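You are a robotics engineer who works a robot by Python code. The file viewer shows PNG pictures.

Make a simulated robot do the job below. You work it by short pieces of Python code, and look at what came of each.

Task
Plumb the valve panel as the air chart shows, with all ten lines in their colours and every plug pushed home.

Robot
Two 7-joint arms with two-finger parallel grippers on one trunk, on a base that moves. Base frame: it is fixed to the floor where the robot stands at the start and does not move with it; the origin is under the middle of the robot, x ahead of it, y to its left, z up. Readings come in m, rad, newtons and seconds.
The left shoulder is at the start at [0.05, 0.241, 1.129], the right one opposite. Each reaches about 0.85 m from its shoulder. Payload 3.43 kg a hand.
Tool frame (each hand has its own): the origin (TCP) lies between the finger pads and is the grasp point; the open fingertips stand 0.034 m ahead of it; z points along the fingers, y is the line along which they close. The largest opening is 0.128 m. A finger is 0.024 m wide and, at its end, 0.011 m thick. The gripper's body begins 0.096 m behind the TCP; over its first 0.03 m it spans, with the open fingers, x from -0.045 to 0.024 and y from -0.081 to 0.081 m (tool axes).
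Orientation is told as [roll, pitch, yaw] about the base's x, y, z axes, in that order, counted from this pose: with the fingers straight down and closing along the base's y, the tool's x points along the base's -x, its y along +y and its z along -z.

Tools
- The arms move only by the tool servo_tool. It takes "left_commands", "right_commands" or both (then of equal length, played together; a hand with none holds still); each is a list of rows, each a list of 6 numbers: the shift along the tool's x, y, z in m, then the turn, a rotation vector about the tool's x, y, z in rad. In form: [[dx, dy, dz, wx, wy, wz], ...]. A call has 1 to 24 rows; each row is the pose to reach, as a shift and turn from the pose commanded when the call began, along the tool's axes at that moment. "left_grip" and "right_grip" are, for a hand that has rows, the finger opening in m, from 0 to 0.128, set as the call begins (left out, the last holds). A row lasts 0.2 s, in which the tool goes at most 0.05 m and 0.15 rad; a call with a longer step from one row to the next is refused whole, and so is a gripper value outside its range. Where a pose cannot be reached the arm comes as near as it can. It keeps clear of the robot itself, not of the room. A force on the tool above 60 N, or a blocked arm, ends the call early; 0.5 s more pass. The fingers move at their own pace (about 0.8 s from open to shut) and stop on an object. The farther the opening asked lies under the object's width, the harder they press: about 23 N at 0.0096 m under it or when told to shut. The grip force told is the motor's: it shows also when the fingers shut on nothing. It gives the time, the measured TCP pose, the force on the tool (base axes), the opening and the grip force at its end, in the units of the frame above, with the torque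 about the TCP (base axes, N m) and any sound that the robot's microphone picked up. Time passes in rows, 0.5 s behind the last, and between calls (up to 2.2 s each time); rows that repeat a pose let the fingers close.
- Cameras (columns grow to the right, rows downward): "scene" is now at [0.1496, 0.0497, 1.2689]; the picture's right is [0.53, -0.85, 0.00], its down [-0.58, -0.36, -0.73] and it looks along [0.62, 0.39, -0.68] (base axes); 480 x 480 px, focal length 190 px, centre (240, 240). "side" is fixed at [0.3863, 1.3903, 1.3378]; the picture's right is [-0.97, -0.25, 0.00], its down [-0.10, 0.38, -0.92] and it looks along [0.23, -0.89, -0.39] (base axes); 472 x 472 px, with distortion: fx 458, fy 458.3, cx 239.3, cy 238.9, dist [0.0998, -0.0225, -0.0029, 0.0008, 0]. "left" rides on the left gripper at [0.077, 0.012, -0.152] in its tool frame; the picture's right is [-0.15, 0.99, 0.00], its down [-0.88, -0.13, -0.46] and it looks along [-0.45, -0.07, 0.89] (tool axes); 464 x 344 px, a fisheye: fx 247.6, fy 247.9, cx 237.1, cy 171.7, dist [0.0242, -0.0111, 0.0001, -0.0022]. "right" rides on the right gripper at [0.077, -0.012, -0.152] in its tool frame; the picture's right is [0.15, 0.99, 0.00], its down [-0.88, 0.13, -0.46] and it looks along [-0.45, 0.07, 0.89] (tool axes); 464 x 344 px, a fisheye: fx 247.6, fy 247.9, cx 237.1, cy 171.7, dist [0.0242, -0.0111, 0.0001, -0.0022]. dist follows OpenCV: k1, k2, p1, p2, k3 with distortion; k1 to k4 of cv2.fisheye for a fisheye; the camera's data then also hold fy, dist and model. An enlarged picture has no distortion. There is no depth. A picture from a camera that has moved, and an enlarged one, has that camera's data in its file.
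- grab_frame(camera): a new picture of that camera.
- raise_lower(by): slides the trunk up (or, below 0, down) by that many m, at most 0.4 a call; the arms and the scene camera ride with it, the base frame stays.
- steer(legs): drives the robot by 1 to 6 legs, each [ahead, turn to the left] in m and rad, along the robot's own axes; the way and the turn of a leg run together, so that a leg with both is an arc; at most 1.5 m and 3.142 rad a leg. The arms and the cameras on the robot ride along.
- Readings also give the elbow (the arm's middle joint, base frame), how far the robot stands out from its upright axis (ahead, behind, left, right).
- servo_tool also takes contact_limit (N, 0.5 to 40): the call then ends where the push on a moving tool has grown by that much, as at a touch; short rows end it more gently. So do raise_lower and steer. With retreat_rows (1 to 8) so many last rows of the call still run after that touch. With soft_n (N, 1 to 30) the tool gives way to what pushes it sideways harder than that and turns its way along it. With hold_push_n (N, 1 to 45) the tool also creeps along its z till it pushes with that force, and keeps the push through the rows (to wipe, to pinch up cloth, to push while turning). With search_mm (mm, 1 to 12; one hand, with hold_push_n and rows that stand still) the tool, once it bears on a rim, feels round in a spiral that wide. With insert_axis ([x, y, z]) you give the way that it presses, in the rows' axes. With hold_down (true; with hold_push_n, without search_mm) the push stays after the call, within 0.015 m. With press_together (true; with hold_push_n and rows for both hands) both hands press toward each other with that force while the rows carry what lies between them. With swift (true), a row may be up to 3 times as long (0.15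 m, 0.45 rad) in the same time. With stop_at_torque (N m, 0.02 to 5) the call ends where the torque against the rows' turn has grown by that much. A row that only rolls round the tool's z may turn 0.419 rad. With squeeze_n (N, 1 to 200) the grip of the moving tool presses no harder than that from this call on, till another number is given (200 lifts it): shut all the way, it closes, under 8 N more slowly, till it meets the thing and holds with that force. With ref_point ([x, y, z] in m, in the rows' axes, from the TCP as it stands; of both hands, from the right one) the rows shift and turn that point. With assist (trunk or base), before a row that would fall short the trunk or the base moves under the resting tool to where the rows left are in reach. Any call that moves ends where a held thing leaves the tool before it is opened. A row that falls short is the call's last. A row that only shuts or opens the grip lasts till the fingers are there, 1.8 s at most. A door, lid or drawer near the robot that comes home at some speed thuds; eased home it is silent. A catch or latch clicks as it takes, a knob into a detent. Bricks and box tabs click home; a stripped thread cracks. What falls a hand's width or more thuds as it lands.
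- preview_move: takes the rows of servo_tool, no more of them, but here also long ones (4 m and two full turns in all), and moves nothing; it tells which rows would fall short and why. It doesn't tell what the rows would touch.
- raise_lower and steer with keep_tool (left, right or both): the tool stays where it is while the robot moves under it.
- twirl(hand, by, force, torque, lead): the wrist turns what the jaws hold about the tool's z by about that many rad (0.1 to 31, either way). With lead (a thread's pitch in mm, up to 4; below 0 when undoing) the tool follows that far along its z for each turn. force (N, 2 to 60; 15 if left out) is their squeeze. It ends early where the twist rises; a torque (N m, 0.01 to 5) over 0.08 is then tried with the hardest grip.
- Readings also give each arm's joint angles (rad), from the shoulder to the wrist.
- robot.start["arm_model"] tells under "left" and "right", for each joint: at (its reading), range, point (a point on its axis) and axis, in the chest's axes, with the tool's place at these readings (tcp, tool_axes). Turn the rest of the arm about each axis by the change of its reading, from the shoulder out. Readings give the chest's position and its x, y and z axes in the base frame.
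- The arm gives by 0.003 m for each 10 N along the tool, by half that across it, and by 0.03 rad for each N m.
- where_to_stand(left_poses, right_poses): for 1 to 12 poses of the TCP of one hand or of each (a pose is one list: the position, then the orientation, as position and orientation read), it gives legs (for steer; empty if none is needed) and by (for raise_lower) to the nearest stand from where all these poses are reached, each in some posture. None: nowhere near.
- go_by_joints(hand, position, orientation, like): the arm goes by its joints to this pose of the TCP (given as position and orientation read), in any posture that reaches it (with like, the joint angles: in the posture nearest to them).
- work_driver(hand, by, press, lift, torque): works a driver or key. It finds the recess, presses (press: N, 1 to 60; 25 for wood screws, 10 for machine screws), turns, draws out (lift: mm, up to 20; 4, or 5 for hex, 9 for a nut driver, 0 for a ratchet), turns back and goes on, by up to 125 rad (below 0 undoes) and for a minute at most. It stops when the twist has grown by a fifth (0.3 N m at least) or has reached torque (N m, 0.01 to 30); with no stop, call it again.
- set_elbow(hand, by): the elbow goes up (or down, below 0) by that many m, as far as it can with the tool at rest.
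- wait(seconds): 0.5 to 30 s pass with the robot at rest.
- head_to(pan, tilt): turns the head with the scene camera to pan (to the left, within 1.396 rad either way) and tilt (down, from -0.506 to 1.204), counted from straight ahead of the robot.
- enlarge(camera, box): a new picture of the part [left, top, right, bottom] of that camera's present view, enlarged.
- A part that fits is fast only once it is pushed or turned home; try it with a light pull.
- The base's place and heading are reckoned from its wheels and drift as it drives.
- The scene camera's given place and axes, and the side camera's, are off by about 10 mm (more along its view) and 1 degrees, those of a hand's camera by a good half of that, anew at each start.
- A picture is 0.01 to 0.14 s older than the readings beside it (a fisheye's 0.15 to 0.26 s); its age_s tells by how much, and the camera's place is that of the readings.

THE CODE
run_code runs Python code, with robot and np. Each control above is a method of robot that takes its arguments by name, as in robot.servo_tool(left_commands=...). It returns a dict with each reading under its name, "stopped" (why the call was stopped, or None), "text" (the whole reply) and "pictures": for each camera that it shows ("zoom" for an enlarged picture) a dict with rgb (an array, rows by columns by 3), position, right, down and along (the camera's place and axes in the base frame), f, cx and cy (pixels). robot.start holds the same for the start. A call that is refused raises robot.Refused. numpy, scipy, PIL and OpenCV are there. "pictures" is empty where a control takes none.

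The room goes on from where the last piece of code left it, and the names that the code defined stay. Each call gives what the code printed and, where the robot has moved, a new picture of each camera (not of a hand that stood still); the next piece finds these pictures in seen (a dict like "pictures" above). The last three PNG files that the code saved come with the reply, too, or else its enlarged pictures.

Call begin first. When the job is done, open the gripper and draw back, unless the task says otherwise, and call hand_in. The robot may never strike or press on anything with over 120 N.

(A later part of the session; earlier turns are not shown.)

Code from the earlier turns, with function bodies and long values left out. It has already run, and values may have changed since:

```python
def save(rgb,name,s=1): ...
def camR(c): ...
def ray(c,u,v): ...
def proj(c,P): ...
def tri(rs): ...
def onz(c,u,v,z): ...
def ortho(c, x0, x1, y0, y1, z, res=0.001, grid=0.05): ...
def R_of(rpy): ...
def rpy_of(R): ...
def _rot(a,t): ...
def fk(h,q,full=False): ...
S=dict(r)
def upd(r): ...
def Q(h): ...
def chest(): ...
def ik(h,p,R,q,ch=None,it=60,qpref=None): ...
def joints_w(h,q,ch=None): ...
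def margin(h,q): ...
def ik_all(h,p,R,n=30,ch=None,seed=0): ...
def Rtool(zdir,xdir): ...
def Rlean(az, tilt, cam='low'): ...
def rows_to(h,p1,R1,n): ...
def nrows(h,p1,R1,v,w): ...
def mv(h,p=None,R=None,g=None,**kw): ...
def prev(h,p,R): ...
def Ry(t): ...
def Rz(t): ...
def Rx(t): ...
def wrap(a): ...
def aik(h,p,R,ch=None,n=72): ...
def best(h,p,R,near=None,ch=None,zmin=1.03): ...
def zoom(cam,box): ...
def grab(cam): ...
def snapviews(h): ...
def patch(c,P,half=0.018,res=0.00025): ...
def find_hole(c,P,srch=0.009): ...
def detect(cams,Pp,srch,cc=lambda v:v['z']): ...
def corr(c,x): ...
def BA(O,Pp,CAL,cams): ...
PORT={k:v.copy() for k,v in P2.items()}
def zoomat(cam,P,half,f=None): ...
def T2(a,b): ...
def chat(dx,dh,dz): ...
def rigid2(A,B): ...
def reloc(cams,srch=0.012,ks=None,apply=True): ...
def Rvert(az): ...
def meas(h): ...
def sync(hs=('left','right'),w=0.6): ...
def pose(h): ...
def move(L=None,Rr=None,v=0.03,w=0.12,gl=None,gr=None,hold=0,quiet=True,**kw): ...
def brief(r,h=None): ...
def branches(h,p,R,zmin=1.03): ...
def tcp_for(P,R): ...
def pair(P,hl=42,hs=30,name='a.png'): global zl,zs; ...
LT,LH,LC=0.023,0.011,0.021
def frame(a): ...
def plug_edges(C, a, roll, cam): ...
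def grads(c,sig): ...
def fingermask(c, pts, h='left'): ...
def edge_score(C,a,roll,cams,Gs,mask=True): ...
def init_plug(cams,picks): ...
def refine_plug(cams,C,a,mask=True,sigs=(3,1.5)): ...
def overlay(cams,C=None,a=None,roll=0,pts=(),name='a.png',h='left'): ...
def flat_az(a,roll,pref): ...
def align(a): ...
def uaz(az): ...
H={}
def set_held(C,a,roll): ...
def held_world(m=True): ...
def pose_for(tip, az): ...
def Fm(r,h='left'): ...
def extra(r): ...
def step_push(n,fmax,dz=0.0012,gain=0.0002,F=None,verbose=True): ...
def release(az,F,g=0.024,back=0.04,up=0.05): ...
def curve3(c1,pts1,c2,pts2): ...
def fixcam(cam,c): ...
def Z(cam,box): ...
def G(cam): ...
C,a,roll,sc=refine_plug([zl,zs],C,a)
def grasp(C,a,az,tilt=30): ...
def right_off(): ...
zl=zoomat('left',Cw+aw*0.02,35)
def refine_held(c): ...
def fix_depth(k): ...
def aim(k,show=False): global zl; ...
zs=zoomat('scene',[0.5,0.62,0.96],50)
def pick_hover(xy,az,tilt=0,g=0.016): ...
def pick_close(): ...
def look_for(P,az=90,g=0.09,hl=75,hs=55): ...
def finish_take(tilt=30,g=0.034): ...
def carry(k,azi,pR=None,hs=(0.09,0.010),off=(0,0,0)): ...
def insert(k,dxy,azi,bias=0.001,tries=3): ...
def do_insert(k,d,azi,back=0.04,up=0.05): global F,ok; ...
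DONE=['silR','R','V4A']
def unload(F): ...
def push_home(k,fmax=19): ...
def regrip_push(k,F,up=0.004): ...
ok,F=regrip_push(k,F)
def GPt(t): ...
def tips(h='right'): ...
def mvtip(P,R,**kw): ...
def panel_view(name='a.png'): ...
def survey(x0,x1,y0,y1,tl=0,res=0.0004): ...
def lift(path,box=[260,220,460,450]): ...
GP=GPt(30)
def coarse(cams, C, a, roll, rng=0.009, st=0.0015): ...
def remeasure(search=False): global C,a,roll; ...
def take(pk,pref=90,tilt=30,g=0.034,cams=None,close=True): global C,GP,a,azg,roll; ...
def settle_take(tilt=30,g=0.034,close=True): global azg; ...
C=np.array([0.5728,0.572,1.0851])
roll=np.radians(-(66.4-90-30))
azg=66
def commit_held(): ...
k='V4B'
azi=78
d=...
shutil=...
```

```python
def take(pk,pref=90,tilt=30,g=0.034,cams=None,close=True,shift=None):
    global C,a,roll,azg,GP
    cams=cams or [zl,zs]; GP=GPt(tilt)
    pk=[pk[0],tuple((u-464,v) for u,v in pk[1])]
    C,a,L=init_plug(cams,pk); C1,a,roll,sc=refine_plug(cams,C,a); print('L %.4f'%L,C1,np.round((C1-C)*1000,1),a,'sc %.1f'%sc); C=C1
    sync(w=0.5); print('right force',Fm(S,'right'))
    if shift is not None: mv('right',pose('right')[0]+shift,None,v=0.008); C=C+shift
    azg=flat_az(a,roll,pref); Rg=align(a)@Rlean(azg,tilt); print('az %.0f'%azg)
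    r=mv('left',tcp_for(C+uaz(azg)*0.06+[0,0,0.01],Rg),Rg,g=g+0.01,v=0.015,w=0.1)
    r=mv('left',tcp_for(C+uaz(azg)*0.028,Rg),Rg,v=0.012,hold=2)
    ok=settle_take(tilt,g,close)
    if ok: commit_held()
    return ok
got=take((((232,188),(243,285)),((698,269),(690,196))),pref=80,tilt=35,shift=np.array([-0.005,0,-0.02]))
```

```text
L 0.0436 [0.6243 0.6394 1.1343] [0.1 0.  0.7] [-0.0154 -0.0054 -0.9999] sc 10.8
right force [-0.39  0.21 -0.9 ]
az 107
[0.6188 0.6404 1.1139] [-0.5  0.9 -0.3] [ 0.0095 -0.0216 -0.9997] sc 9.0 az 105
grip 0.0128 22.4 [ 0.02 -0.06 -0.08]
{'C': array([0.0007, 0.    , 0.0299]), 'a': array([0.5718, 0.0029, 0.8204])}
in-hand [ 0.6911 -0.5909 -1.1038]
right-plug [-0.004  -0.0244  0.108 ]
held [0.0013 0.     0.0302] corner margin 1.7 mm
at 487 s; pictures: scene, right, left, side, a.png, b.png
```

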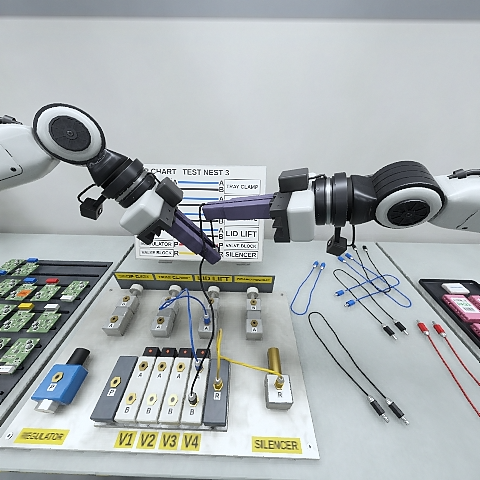

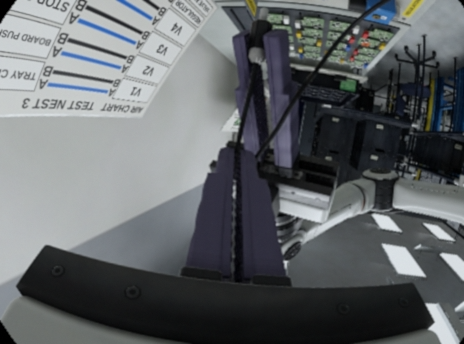

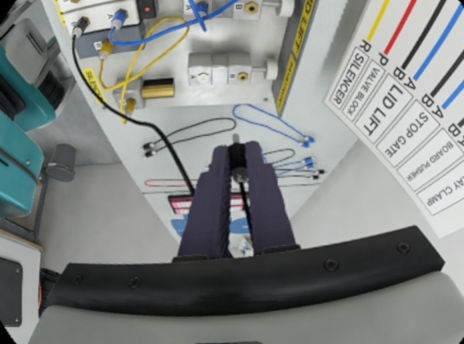

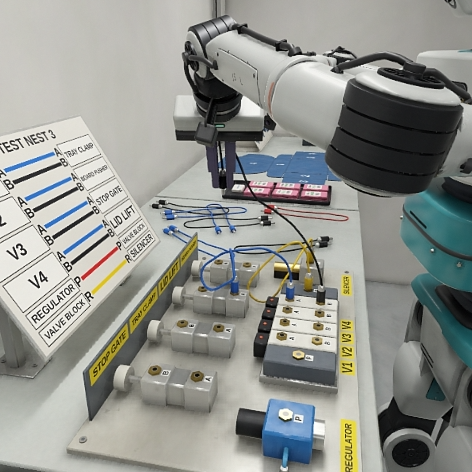

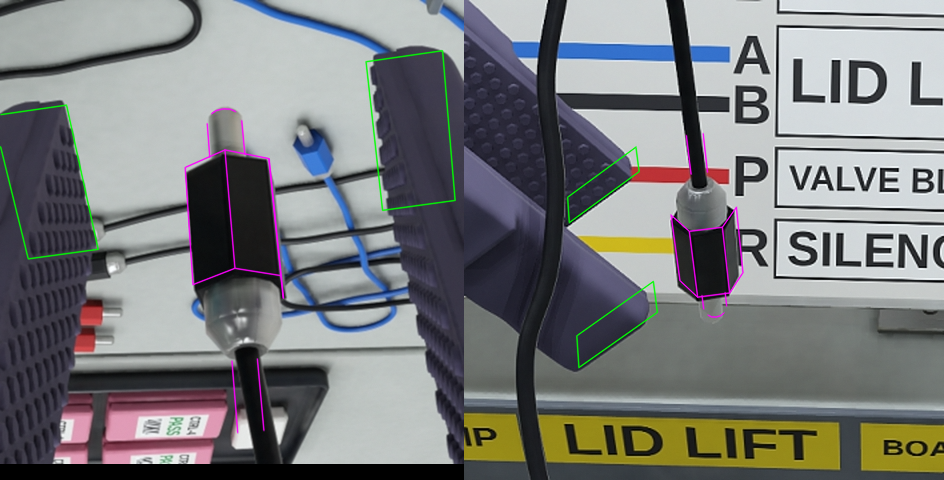

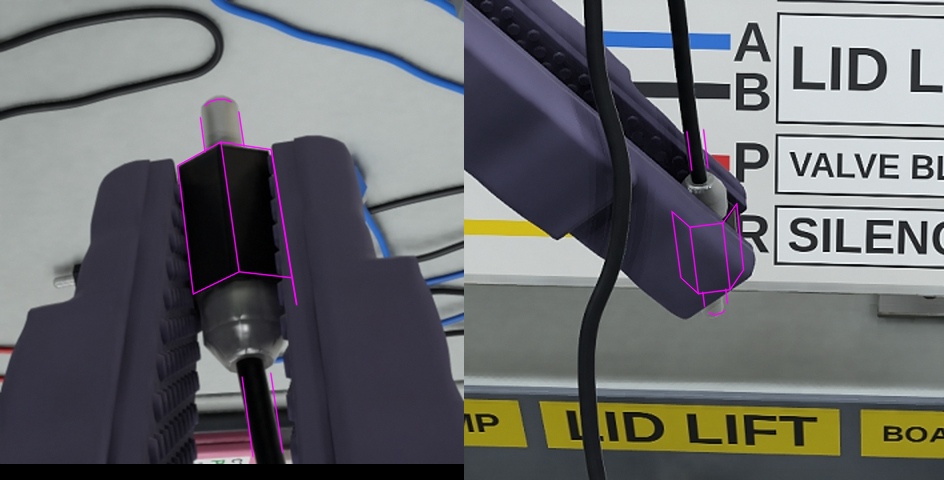

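```python
def right_off(to=([0.62,0.33,1.25],Rlean(230,30))):
    r=mv('right',g=0.03,hold=3)
    p,R_=pose('right'); r=mv('right',p-R_[:,2]*0.07,R_,v=0.012)
    r=mv('right',*to)
right_off()
k='lidB'; azi=85
if carry(k,azi):
    d,okh=aim(k,True)
```

```text
r p[0.598  0.5536 1.2321] F[0.9, 5.2, -14.5] w0.0297 g0.2  
  err {'right': array([ 0.001 ,  0.0028, -0.0081,  0.0237])}
l p[0.6506 0.6876 0.9712] F[0.9, 0.1, 0.0] w0.0127 g23.3 | r p[0.6218 0.3338 1.2484] F[1.1, 0.0, -0.3] w0.0300 g0.0  ['left_mean force: [0.17, -0.25, -0.18]', 'right_mean force: [-0.46, 0.12, 0.03]']
aim lidB fit [0.2 0.9 0.1] hole-map [ 1.4 -1.   0. ] hole-tip [  0.1   1.9 -10. ]
at 497 s; pictures: scene, right, left, side, a.png
```

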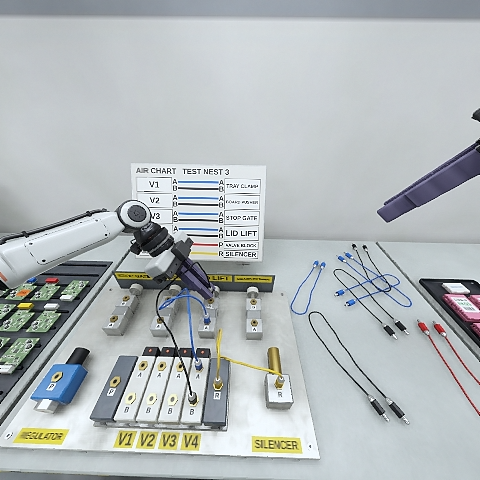

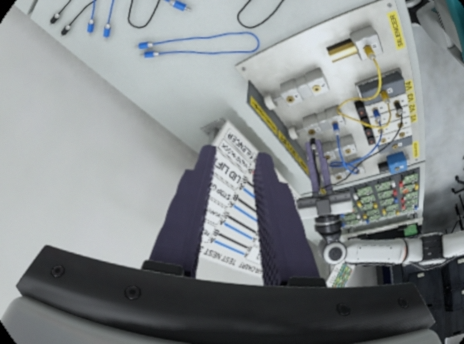

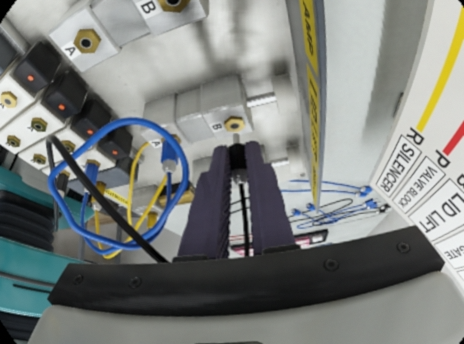

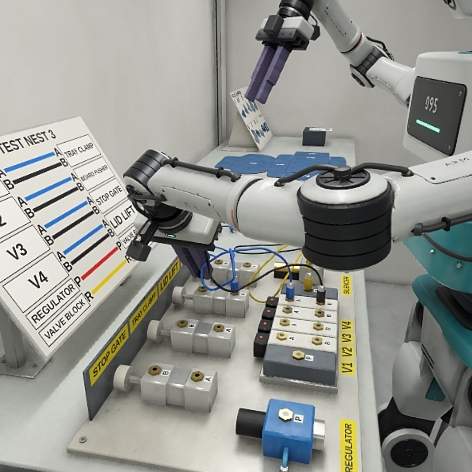

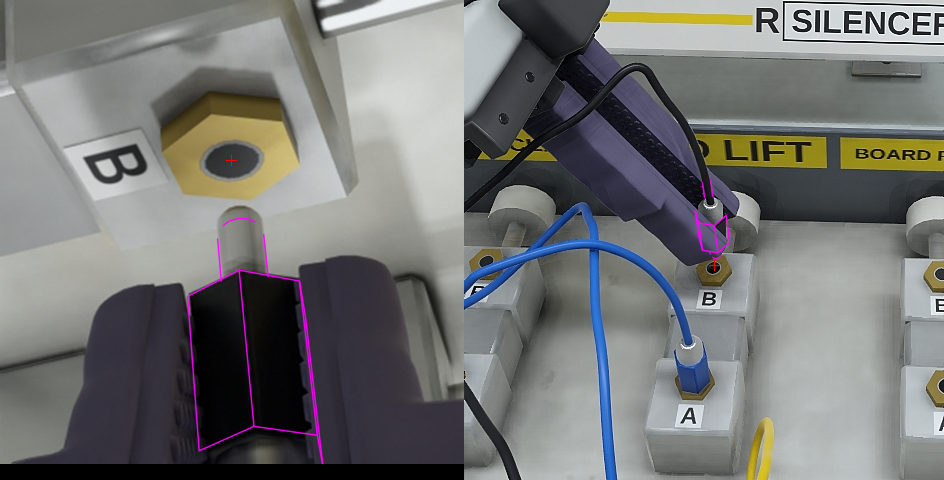

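```python
zd=zoomat('side',PORT['V4B']+[0.02,0,0.015],35); zq=zoomat('scene',PORT['V4B']+[0.02,0,0.015],30)
overlay([zd,zq],h=None,name='a.png')
Cw,aw=held_world(); zl=zoomat('left',Cw,42); zs=zoomat('scene',Cw,22)
overlay([zl,zs],h=None,name='b.png')
```

```text
at 497 s; pictures: a.png, b.png
```

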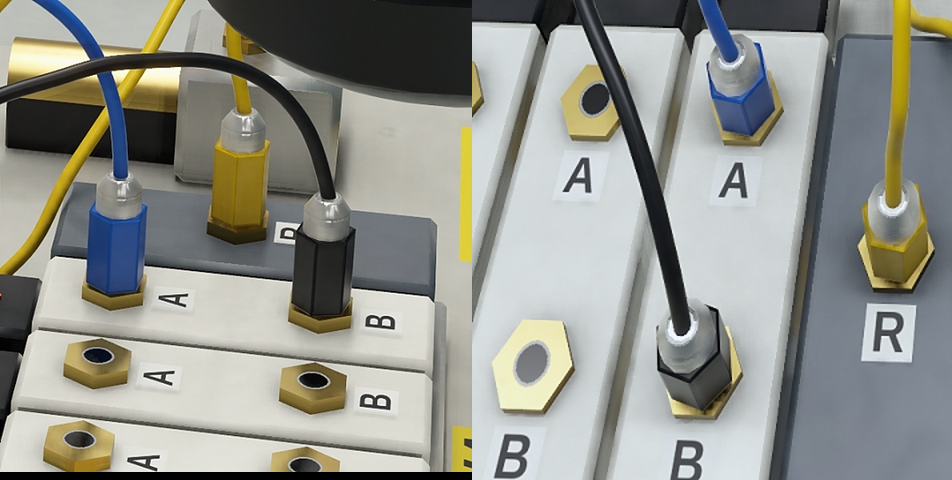

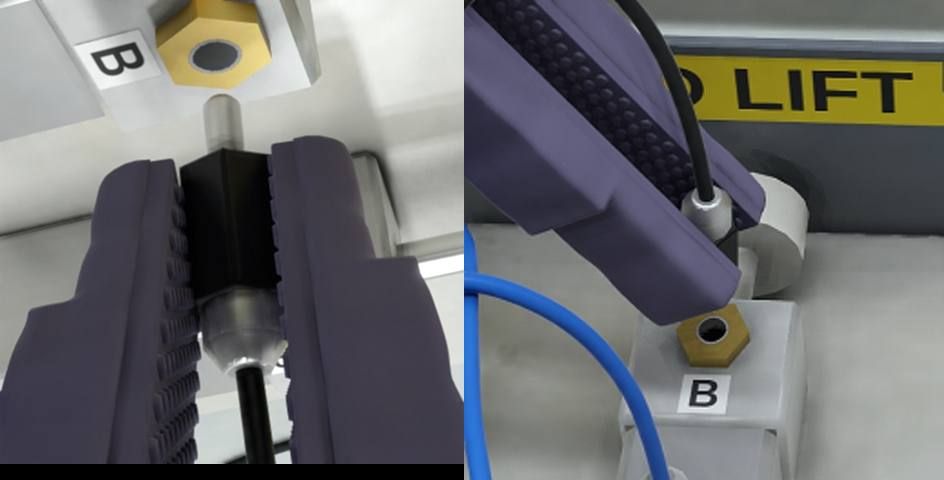

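```python
pm,Rm=meas('left'); res=[]
for dt in (0,8,16,24):
    a_=_rot(Rm[:,1],np.radians(dt))@aw
    o=refine_plug([zl,zs],Cw,a_); at=o[1]@Rm; res.append(o); print(dt,(o[0]-pm)@Rm,'tilt %.1f'%np.degrees(np.arctan2(at[0],at[2])),'y %.3f'%at[1],'sc %.2f'%o[3])
o=max(res,key=lambda o:o[3]); overlay([zl,zs],*o[:3])
```

```text
0 [0.001  0.0005 0.0283] tilt 37.0 y -0.002 sc 7.25
8 [0.0005 0.0004 0.0299] tilt 43.1 y 0.008 sc 6.47
16 [0.0007 0.0005 0.0299] tilt 48.3 y 0.011 sc 5.87
24 [0.0006 0.0005 0.03  ] tilt 48.1 y 0.009 sc 5.86
at 497 s; pictures: a.png
```

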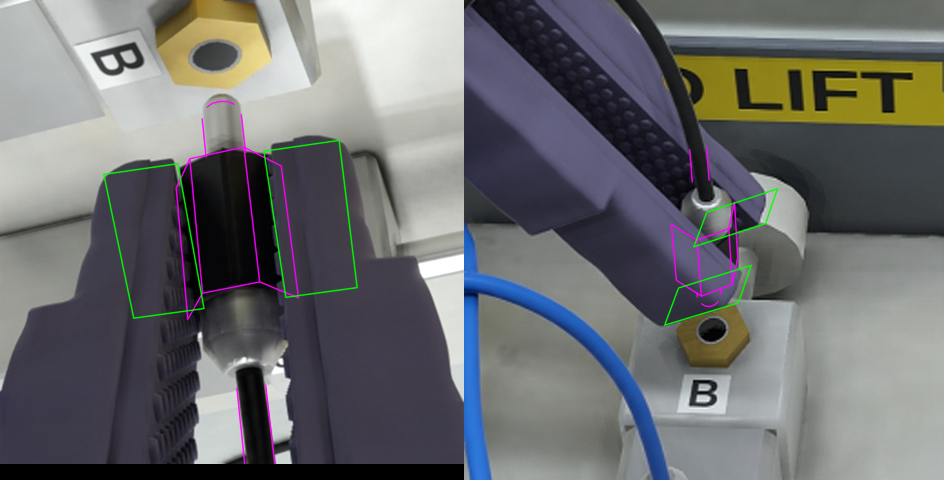

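```python
t=np.radians(41.5); H['a']=np.array([np.sin(t),0,np.cos(t)]); H['C']=np.array([0.0008,0,0.0298])
def do_insert(k,d,azi,back=0.04,up=0.05,name='c.png'):
    global F,ok
    ok,F=insert(k,d,azi)
    Cw,aw=held_world()
    if not ok and F[2]>15 and PORT[k][2]-(Cw+aw*LT)[2]>0.008:
        print('regrip'); ok,F=regrip_push(k,F)
    z1=zoomat('left',PORT[k]+[0,0,0.008],30)
    if ok:
        release(azi,F,back=back,up=up); z2=zoomat('left',PORT[k]+[0,0,0.012],30); overlay([z1,z2],h=None,name=name); DONE.append(k)
    else: overlay([z1],h=None,name=name)
    return ok
if carry(k,azi,hs=(0.010,)):
    d,okh=aim(k,True)
    if okh: do_insert(k,d,azi,back=0.05,up=0.04)
```

```text
l p[0.6498 0.6916 0.9674] F[-0.5, -0.1, -0.3] w0.0127 g23.1 | r p[0.6219 0.3337 1.2484] F[1.0, 0.2, 0.3] w0.0300 g0.1  ['left_mean force: [-0.29, -0.02, -0.11]', 'right_mean force: [-0.41, 0.45, -0.1]']
aim lidB fit [ 0.8  0.1 -0.5] hole-map [0.7 1.2 0. ] hole-tip [ 0.4  2.3 -8.1]
-3.7:0,0,0 -1.9:0,0,0 -1.0:0,0,0 -0.8:0,1,2 -0.8:0,0,6
on the rim
depth fix 0.0016
aim lidB fit [0.  0.3 0.6] hole-map [ 1.2 -2.7  0. ] hole-tip [ 0.1 -4.5 -8.6]
-1.7:0,0,-1 -1.3:0,0,0 0.7:0,0,0 1.0:0,1,1 2.8:-1,2,3 3.3:0,2,2 4.0:-1,1,4 6.8:0,1,3 7.7:0,1,5 7.9:0,1,6 8.1:-1,1,7 7.7:-1,1,9 8.2:-1,1,11 8.5:0,0,12 8.8:1,0,14 12.3:0,1,13*['heard: snap'] 12.3:-2,2,16
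snap True tip-port [  0.6  -1.2 -12.3]
release at [ 2.75 -2.35  2.07]
at 524 s; pictures: scene, left, side, a.png, c.png
```

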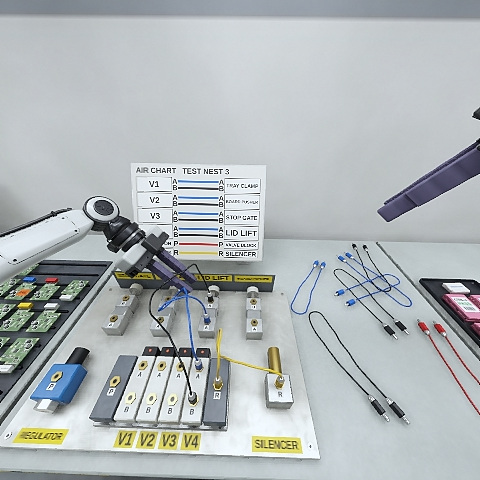

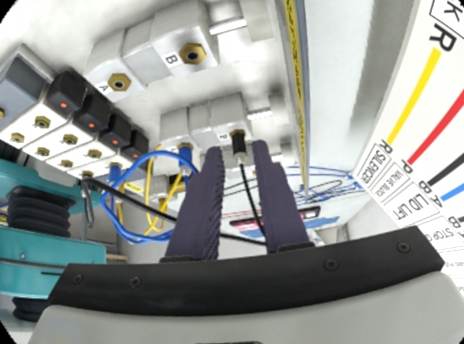

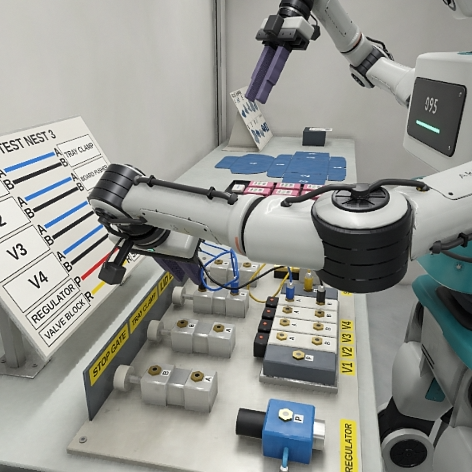

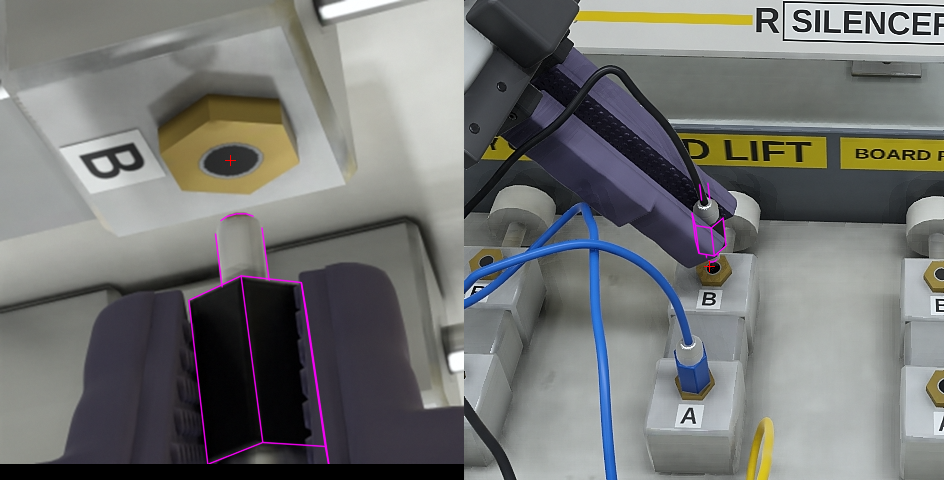

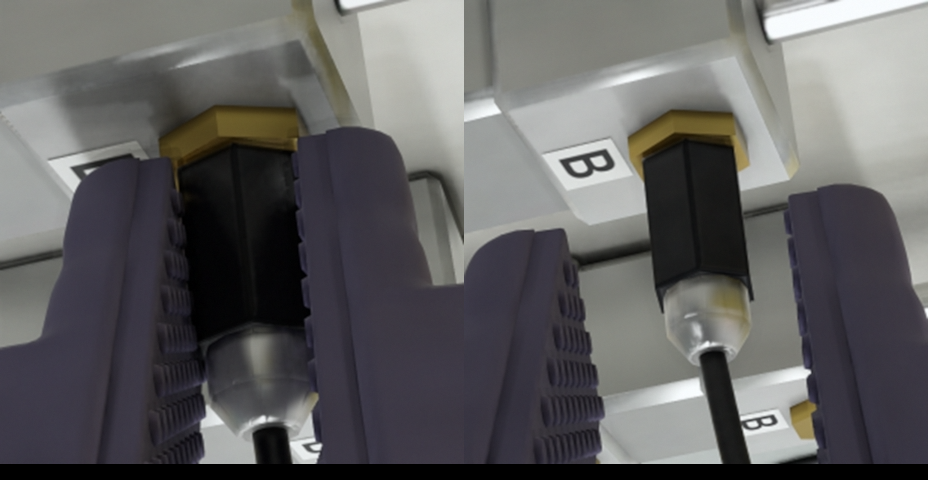

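```python
def left_off(azi,dist=0.09,up=0.02,to=(0.52,0.92,1.14)):
    pc,Rc=pose('left')
    r=mv('left',pc+uaz(azi)*dist+[0,0,up],Rc,v=0.01,contact_limit=3.5)
    if r['stopped']: return False
    r=mv('left',to,Rlean(90,30),v=0.01,contact_limit=3.5)
    return not r['stopped']
print(left_off(92)); panel_view()
```

```text
True
at 536 s; pictures: scene, left, side, a.png
```

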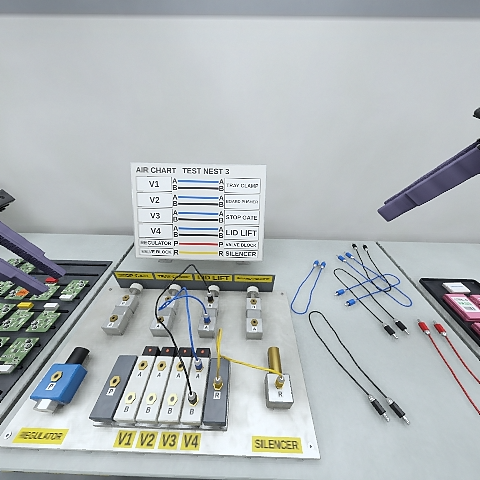

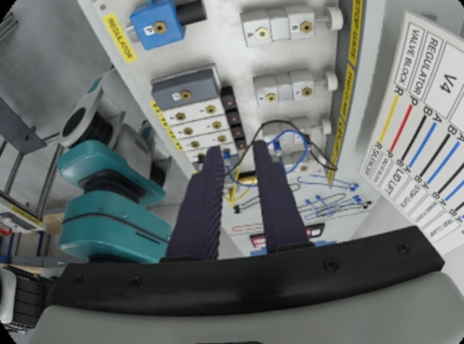

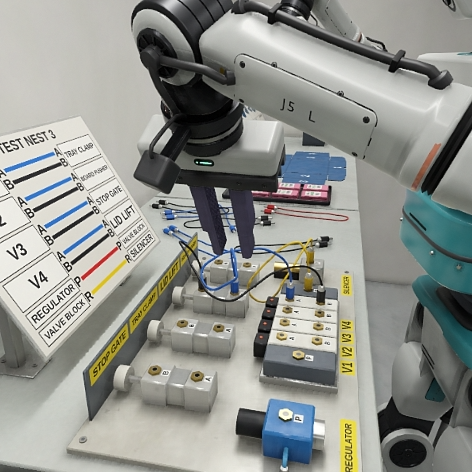

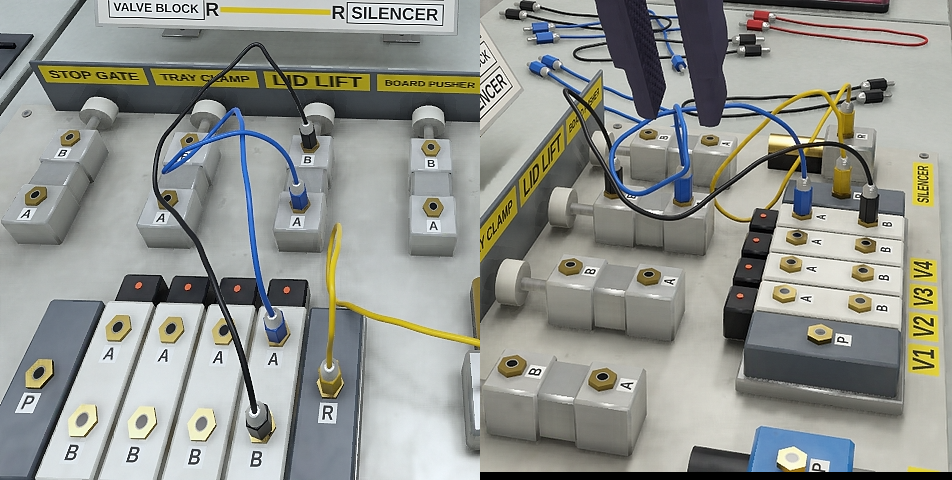

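```python
survey(0.62,1.02,0.02,0.46,tl=15,res=0.0005)
for az in (332,152): print(az,branches('right',[0.79,0.345,0.895],Rlean(az,0)))
```

```text
332 [(0.71, [1.5, 0.7, -1.8, 1.1, -1.5, 1.3, 1.1], np.float64(1.21)), (0.71, [1.5, 0.7, -1.8, 1.1, 1.7, -1.3, -2.1], np.float64(1.21))]
152 [(0.71, [1.5, 0.7, -1.8, 1.1, -1.5, 1.3, -2.1], np.float64(1.21)), (0.71, [1.5, 0.7, -1.8, 1.1, 1.7, -1.3, 1.1], np.float64(1.21))]
at 539 s; pictures: scene, right, side, a.png
```

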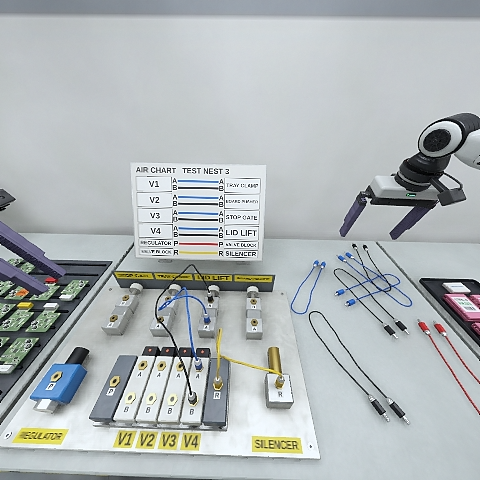

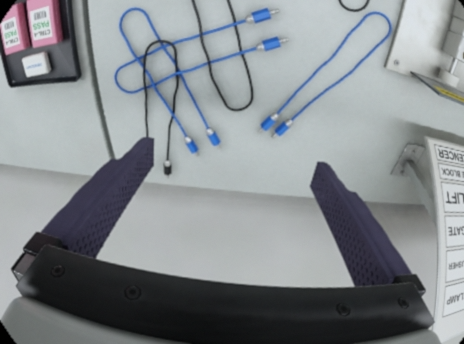

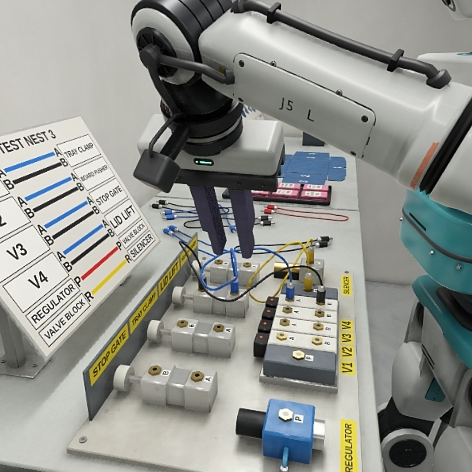

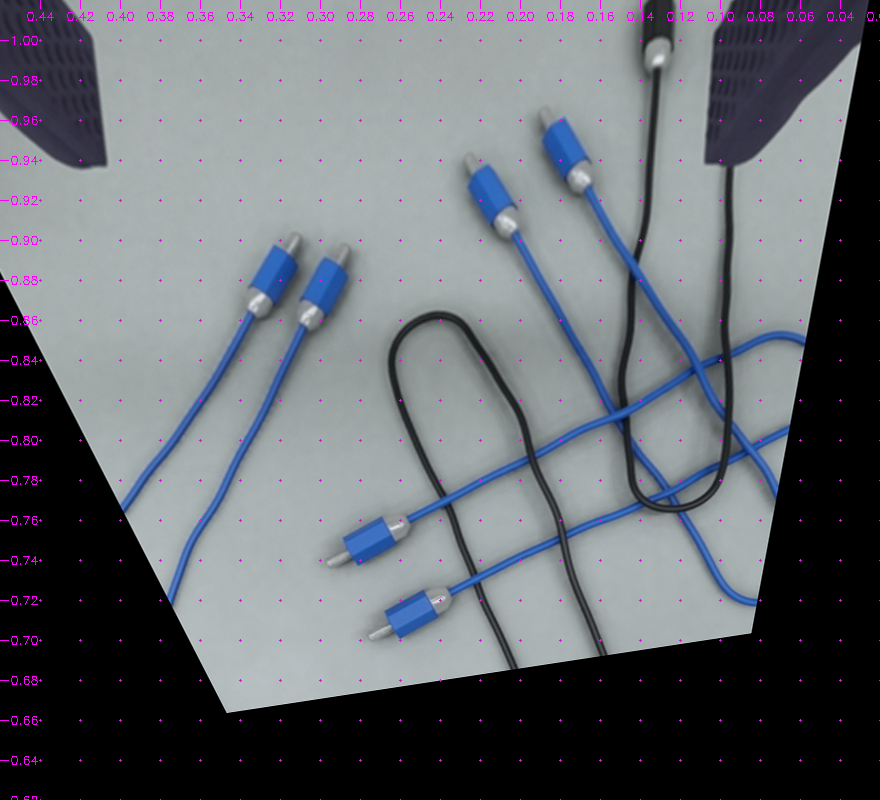

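```python
z=pick_hover((0.775,0.348),333)
```

```text
[ 1.534  0.784 -1.787  1.204  1.632 -1.333 -2.007]
at 545 s; pictures: scene, right, side, a.png
```

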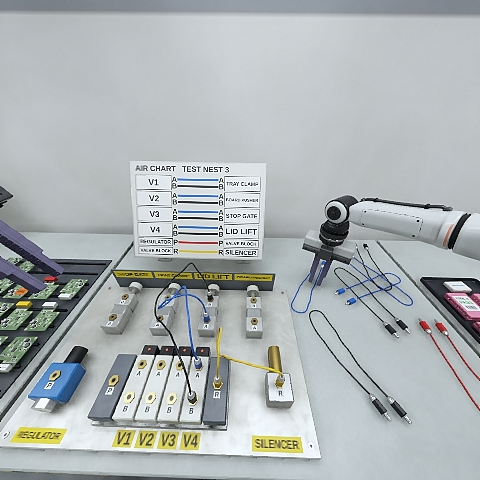

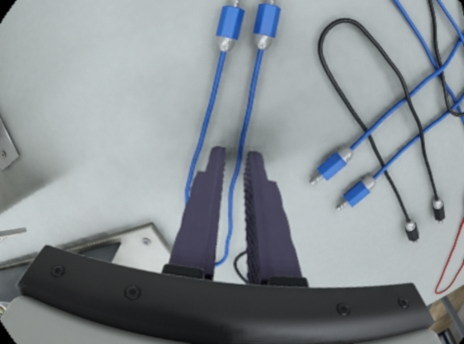

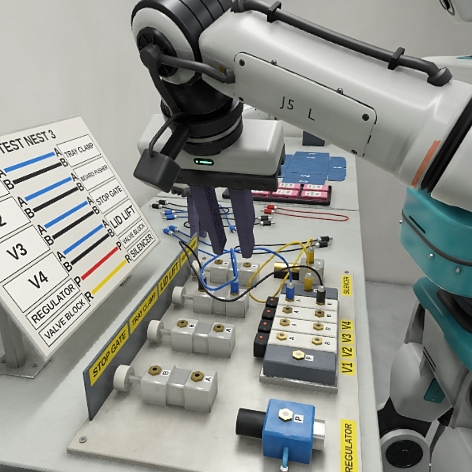

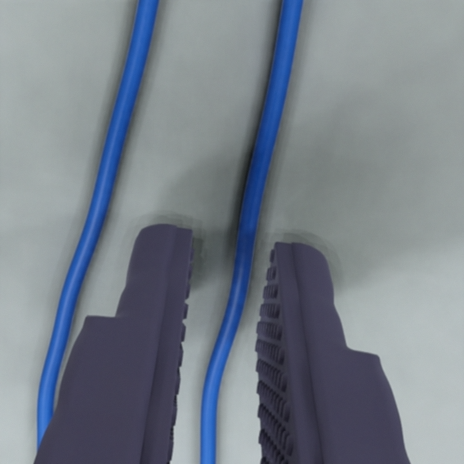

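```python
r=pick_close()
lift([([0.73,0.35,1.10],300,10),([0.70,0.36,1.28],270,30),([0.66,0.38,1.45],249,50)])
shutil.copy('a.png','c.png')
if S['right_gripper_width']>0.002:
    r=mv('right',[0.55,0.56,1.47],Rlean(249,50),v=0.01); print(Q('right'))
    upd(robot.wait(seconds=2))
    look_for([0.575,0.62,1.10])
```

```text
r p[0.7772 0.3512 0.8979] F[0.0, 0.2, 1.3] w0.0157 g0.1 STOP:stopped in row 5 (right hand): the force on the tool changed by as much as was asked; the commanded pose now lies on the row's line, as far along as the tool got ["stopped in row 5 (right hand): the force on the tool changed by as much as was asked; the commanded pose now lies on the row's line, as far along as the tool got"]
  err {'right': array([0.0022, 0.0032, 0.0113, 0.0065])}
r p[0.7767 0.3502 0.8982] F[-0.5, 0.2, -1.1] w0.0000 g18.0  ['right_mean force: [0.17, -0.13, 0.19]']
r p[0.7782 0.3506 0.9469] F[0.6, -0.1, 0.2] w0.0000 g17.7  
r p[0.7307 0.3482 1.1009] F[-0.4, -0.8, -0.2] w0.0000 g18.2  
r p[0.7001 0.3594 1.2797] F[-0.6, 0.0, 1.1] w0.0000 g18.1  
r p[0.6607 0.379  1.4503] F[-0.5, -0.9, -0.5] w0.0000 g18.3
at 560 s; pictures: scene, right, side, a.png, c.png
```

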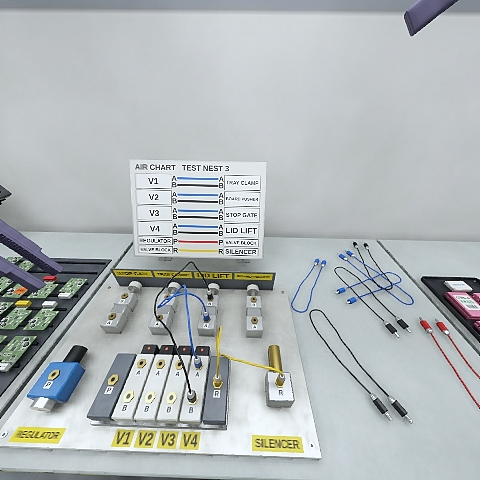

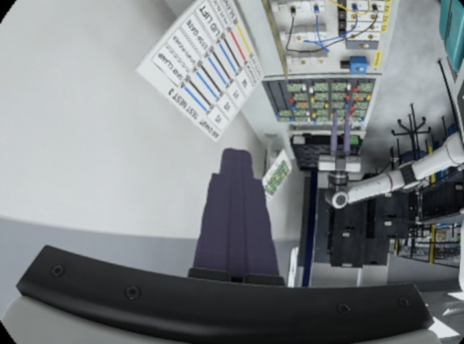

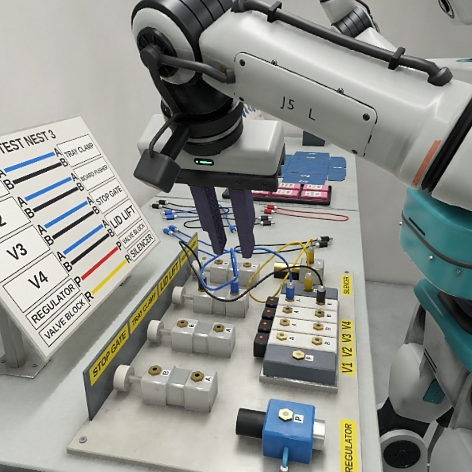

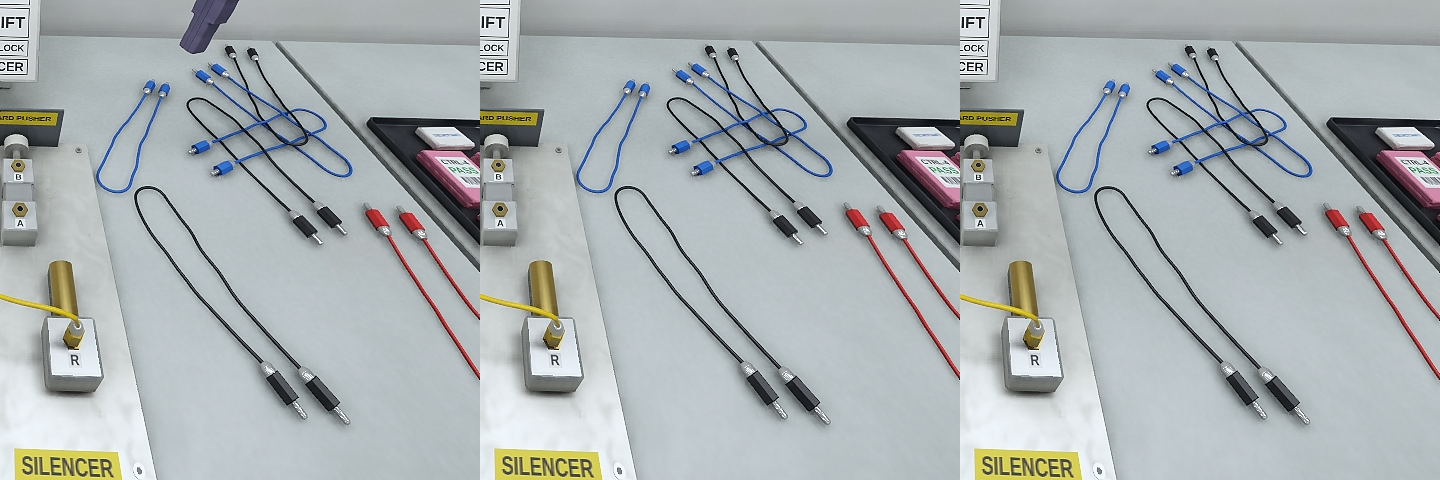

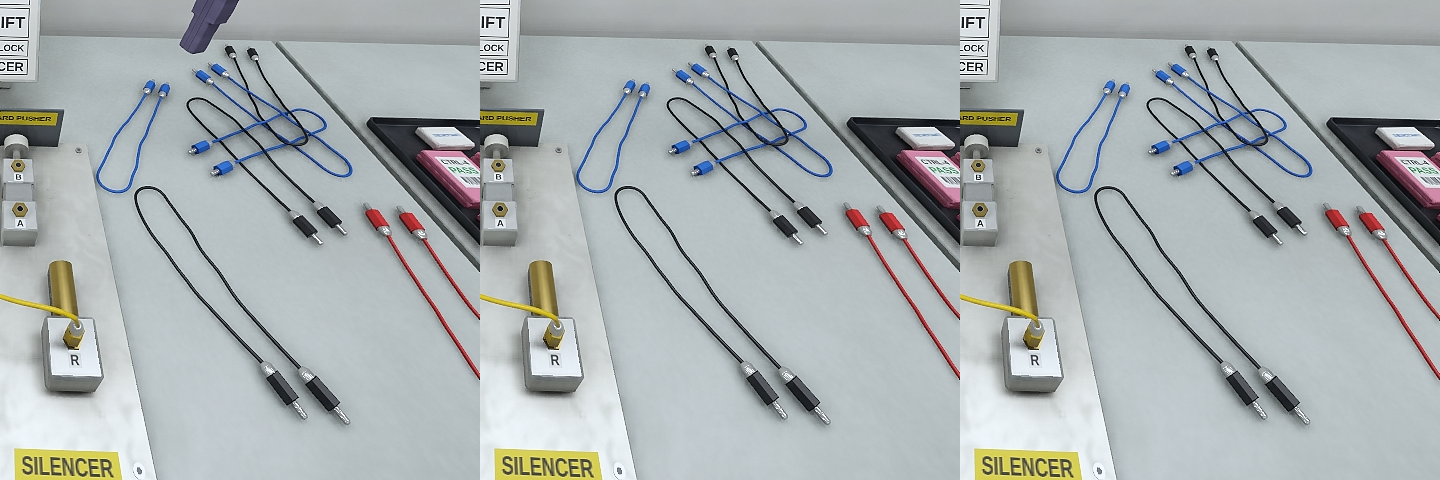

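```python
def pick_close(zc=0.8966):
    p,R=pose('right')
    r=upd(robot.servo_tool(right_commands=rows_to('right',p-[0,0,0.02],R,7),contact_limit=3)); sync(['right'],0.5)
    p,R=pose('right'); print('touch at',p,bool(r['stopped']))
    if p[2]>zc: save(Z('right',[177,90,297,210])['rgb'],'a.png'); print('touch too high'); return False
    r=mv('right',g=0.0,hold=4); w=r['right_gripper_width']
    if not 0.002<w<0.005: print('width',w); save(Z('right',[177,90,297,210])['rgb'],'a.png'); return False
    r=mv('right',p+[0,0,0.05],R,v=0.012); brief(r,'right')
    return r['right_gripper_width']>0.002
r=mv('right',[0.72,0.35,1.15],Rlean(290,10)); sync(['right'])
z=pick_hover((0.775,0.348),333,g=0.02)
```

```text
[ 1.497  0.789 -1.721  1.21   1.595 -1.368 -2.004]
at 567 s; pictures: scene, right, side, a.png
```

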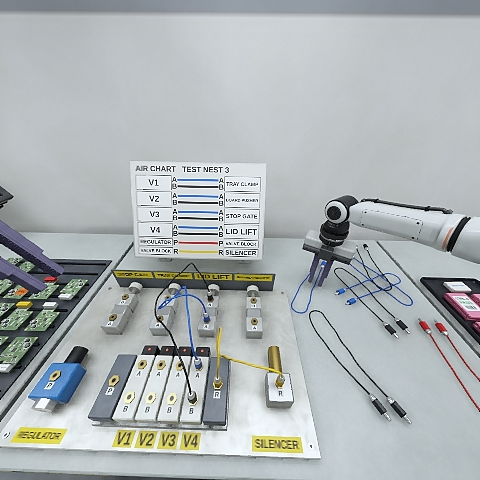

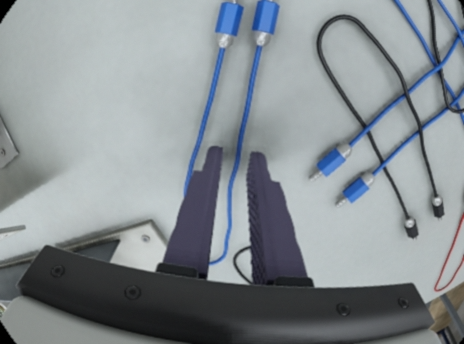

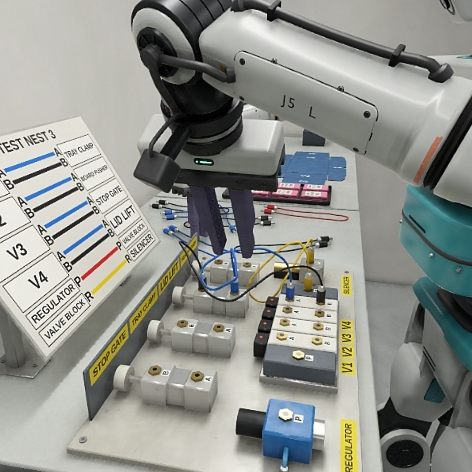

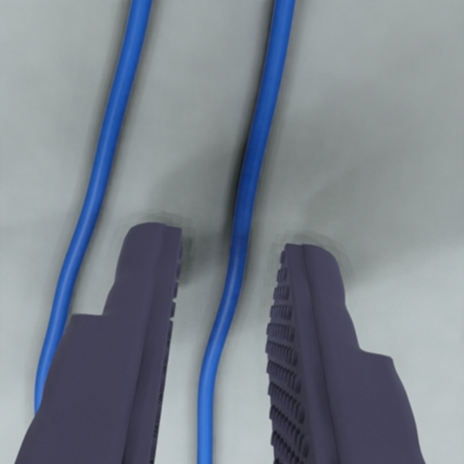

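```python
def fetch(path,to=([0.55,0.56,1.47],249,50),guess=[0.575,0.62,1.10]):
    lift(path); shutil.copy('a.png','c.png')
    if S['right_gripper_width']>0.002 and not S['stopped']:
        r=mv('right',to[0],Rlean(to[1],to[2]),v=0.01); print(Q('right'))
        upd(robot.wait(seconds=2))
        look_for(guess)
if pick_close():
    fetch([([0.73,0.35,1.10],300,10),([0.70,0.36,1.28],270,30),([0.66,0.38,1.45],249,50)])
```

```text
touch at [0.7755 0.3489 0.8933] True
r p[0.7751 0.3456 0.9436] F[-0.1, -0.1, -0.3] w0.0033 g23.0  
r p[0.7279 0.3461 1.1012] F[-0.6, 0.1, 0.6] w0.0032 g23.3  
r p[0.6972 0.3583 1.2797] F[0.8, -0.1, 0.0] w0.0032 g22.9  
r p[0.6574 0.3786 1.4491] F[-0.8, 0.0, -0.3] w0.0032 g23.0  
[ 2.421  0.738 -1.299  1.58   2.159 -1.442  0.237]
at 594 s; pictures: scene, right, left, side, c.png, a.png
```

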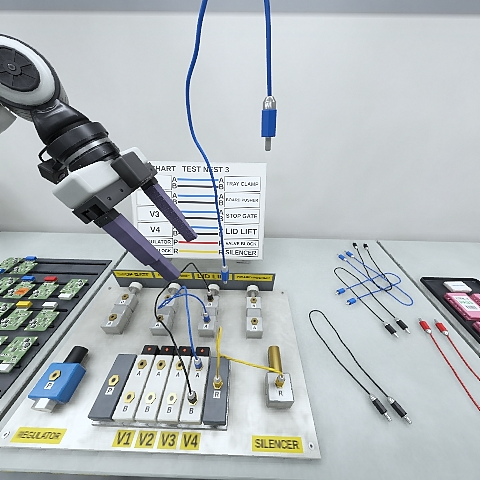

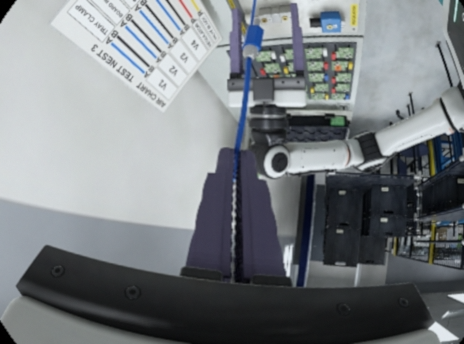

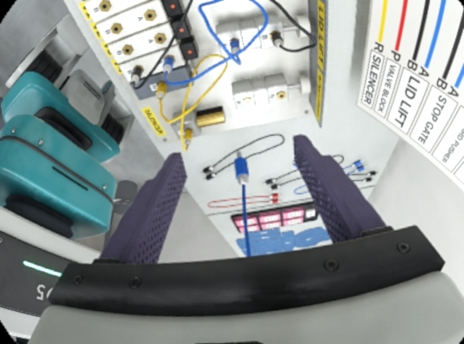

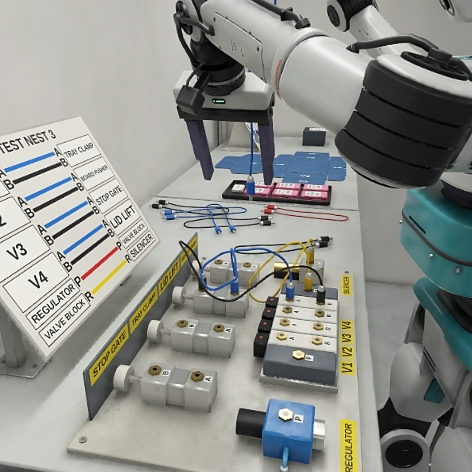

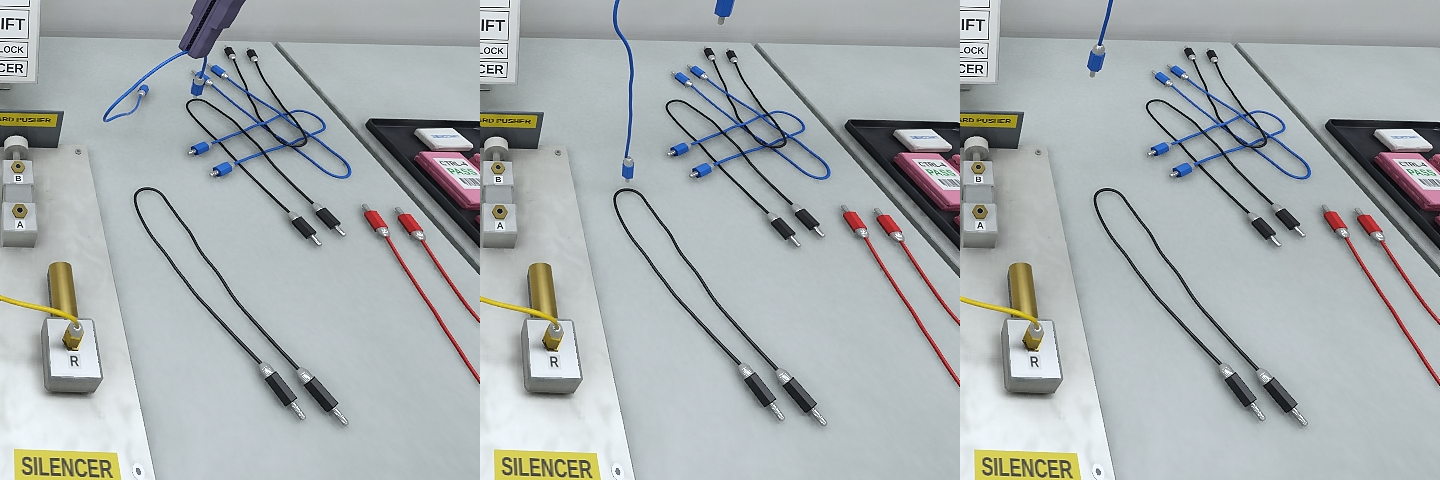

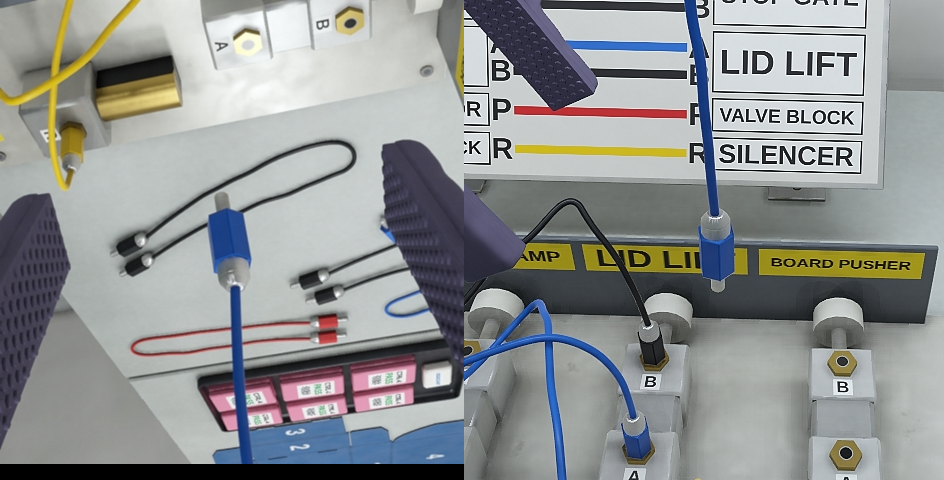

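```python
def carry(k,azi,pR=None,offs=((0,0,0.10),(0,0,0.012)),guard=None):
    offs=np.array(offs,float)
    for i,o in enumerate(offs):
        pL=pose_for(PORT[k]+o,azi); last=i==len(offs)-1
        Rr=None if pR is None else (np.array(pR[0])+(o-offs[-1]),pR[1])
        a_={'left_commands':rows_to('left',*pL,8)}
        if Rr is not None: a_['right_commands']=rows_to('right',*Rr,8)
        t=robot.preview_move(**a_)['text']
        if 'every row is in reach' not in t: print(t); return False
        kw=dict(contact_limit=guard) if guard and i>0 else {}
        r=move(L=pL,Rr=Rr,v=0.014 if i==0 else 0.01,w=0.08,hold=2 if last else 0,**kw)
        if r['stopped'] or r['short']: return False
        if i==0: sync(w=0.6)
    upd(robot.wait(seconds=0.5)); brief(r); return True
if take((((222,197),(235,284)),((718,288),(714,214))),pref=90):
    k='V3A'; azi=88; shutil.copy('b.png','c.png')
    if carry(k,azi,([0.55,0.65,1.27],Rlean(255,50)),offs=((-0.01,0.05,0.11),(-0.005,0.05,0.012),(0,0,0.012)),guard=4):
        d,okh=aim(k,True)
```

```text
L 0.0427 [0.5725 0.6146 1.0997] [-0.2 -0.2  0.8] [-0.0234 -0.0138 -0.9996] sc 10.9
right force [ 0.16  0.05 -0.73]
az 80
[0.5707 0.6163 1.0992] [-1.8  1.7 -0.5] [-0.0305 -0.0014 -0.9995] sc 9.9 az 75
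[0.5706 0.6164 1.0992] [-0.   0.1  0.1] [-0.0302 -0.0028 -0.9995] sc 10.0 az 76
grip 0.0125 23.5 [ 0.24 -0.08 -0.01]
{'C': array([0.0005, 0.    , 0.0307]), 'a': array([0.5015, 0.0031, 0.8651])}
in-hand [-0.0898  0.1454  0.5263]
right-plug [-0.0232 -0.0588  0.3697]
held [0.0004 0.     0.0306] corner margin 2.2 mm
l p[0.4822 0.7205 0.9723] F[-0.1, -0.3, 0.0] w0.0125 g23.3 | r p[0.5516 0.652  1.2693] F[0.1, 0.4, -0.5] w0.0031 g22.3  ['left_mean force: [0.28, -0.08, 0.01]', 'right_mean force: [0.21, -0.21, -0.29]']
aim V3A fit [-0.   0.2  0.5] hole-map [0.2 0.2 0. ] hole-tip [-0.3 -1.8 -9.7]
at 613 s; pictures: scene, right, left, side, b.png, c.png, a.png
```

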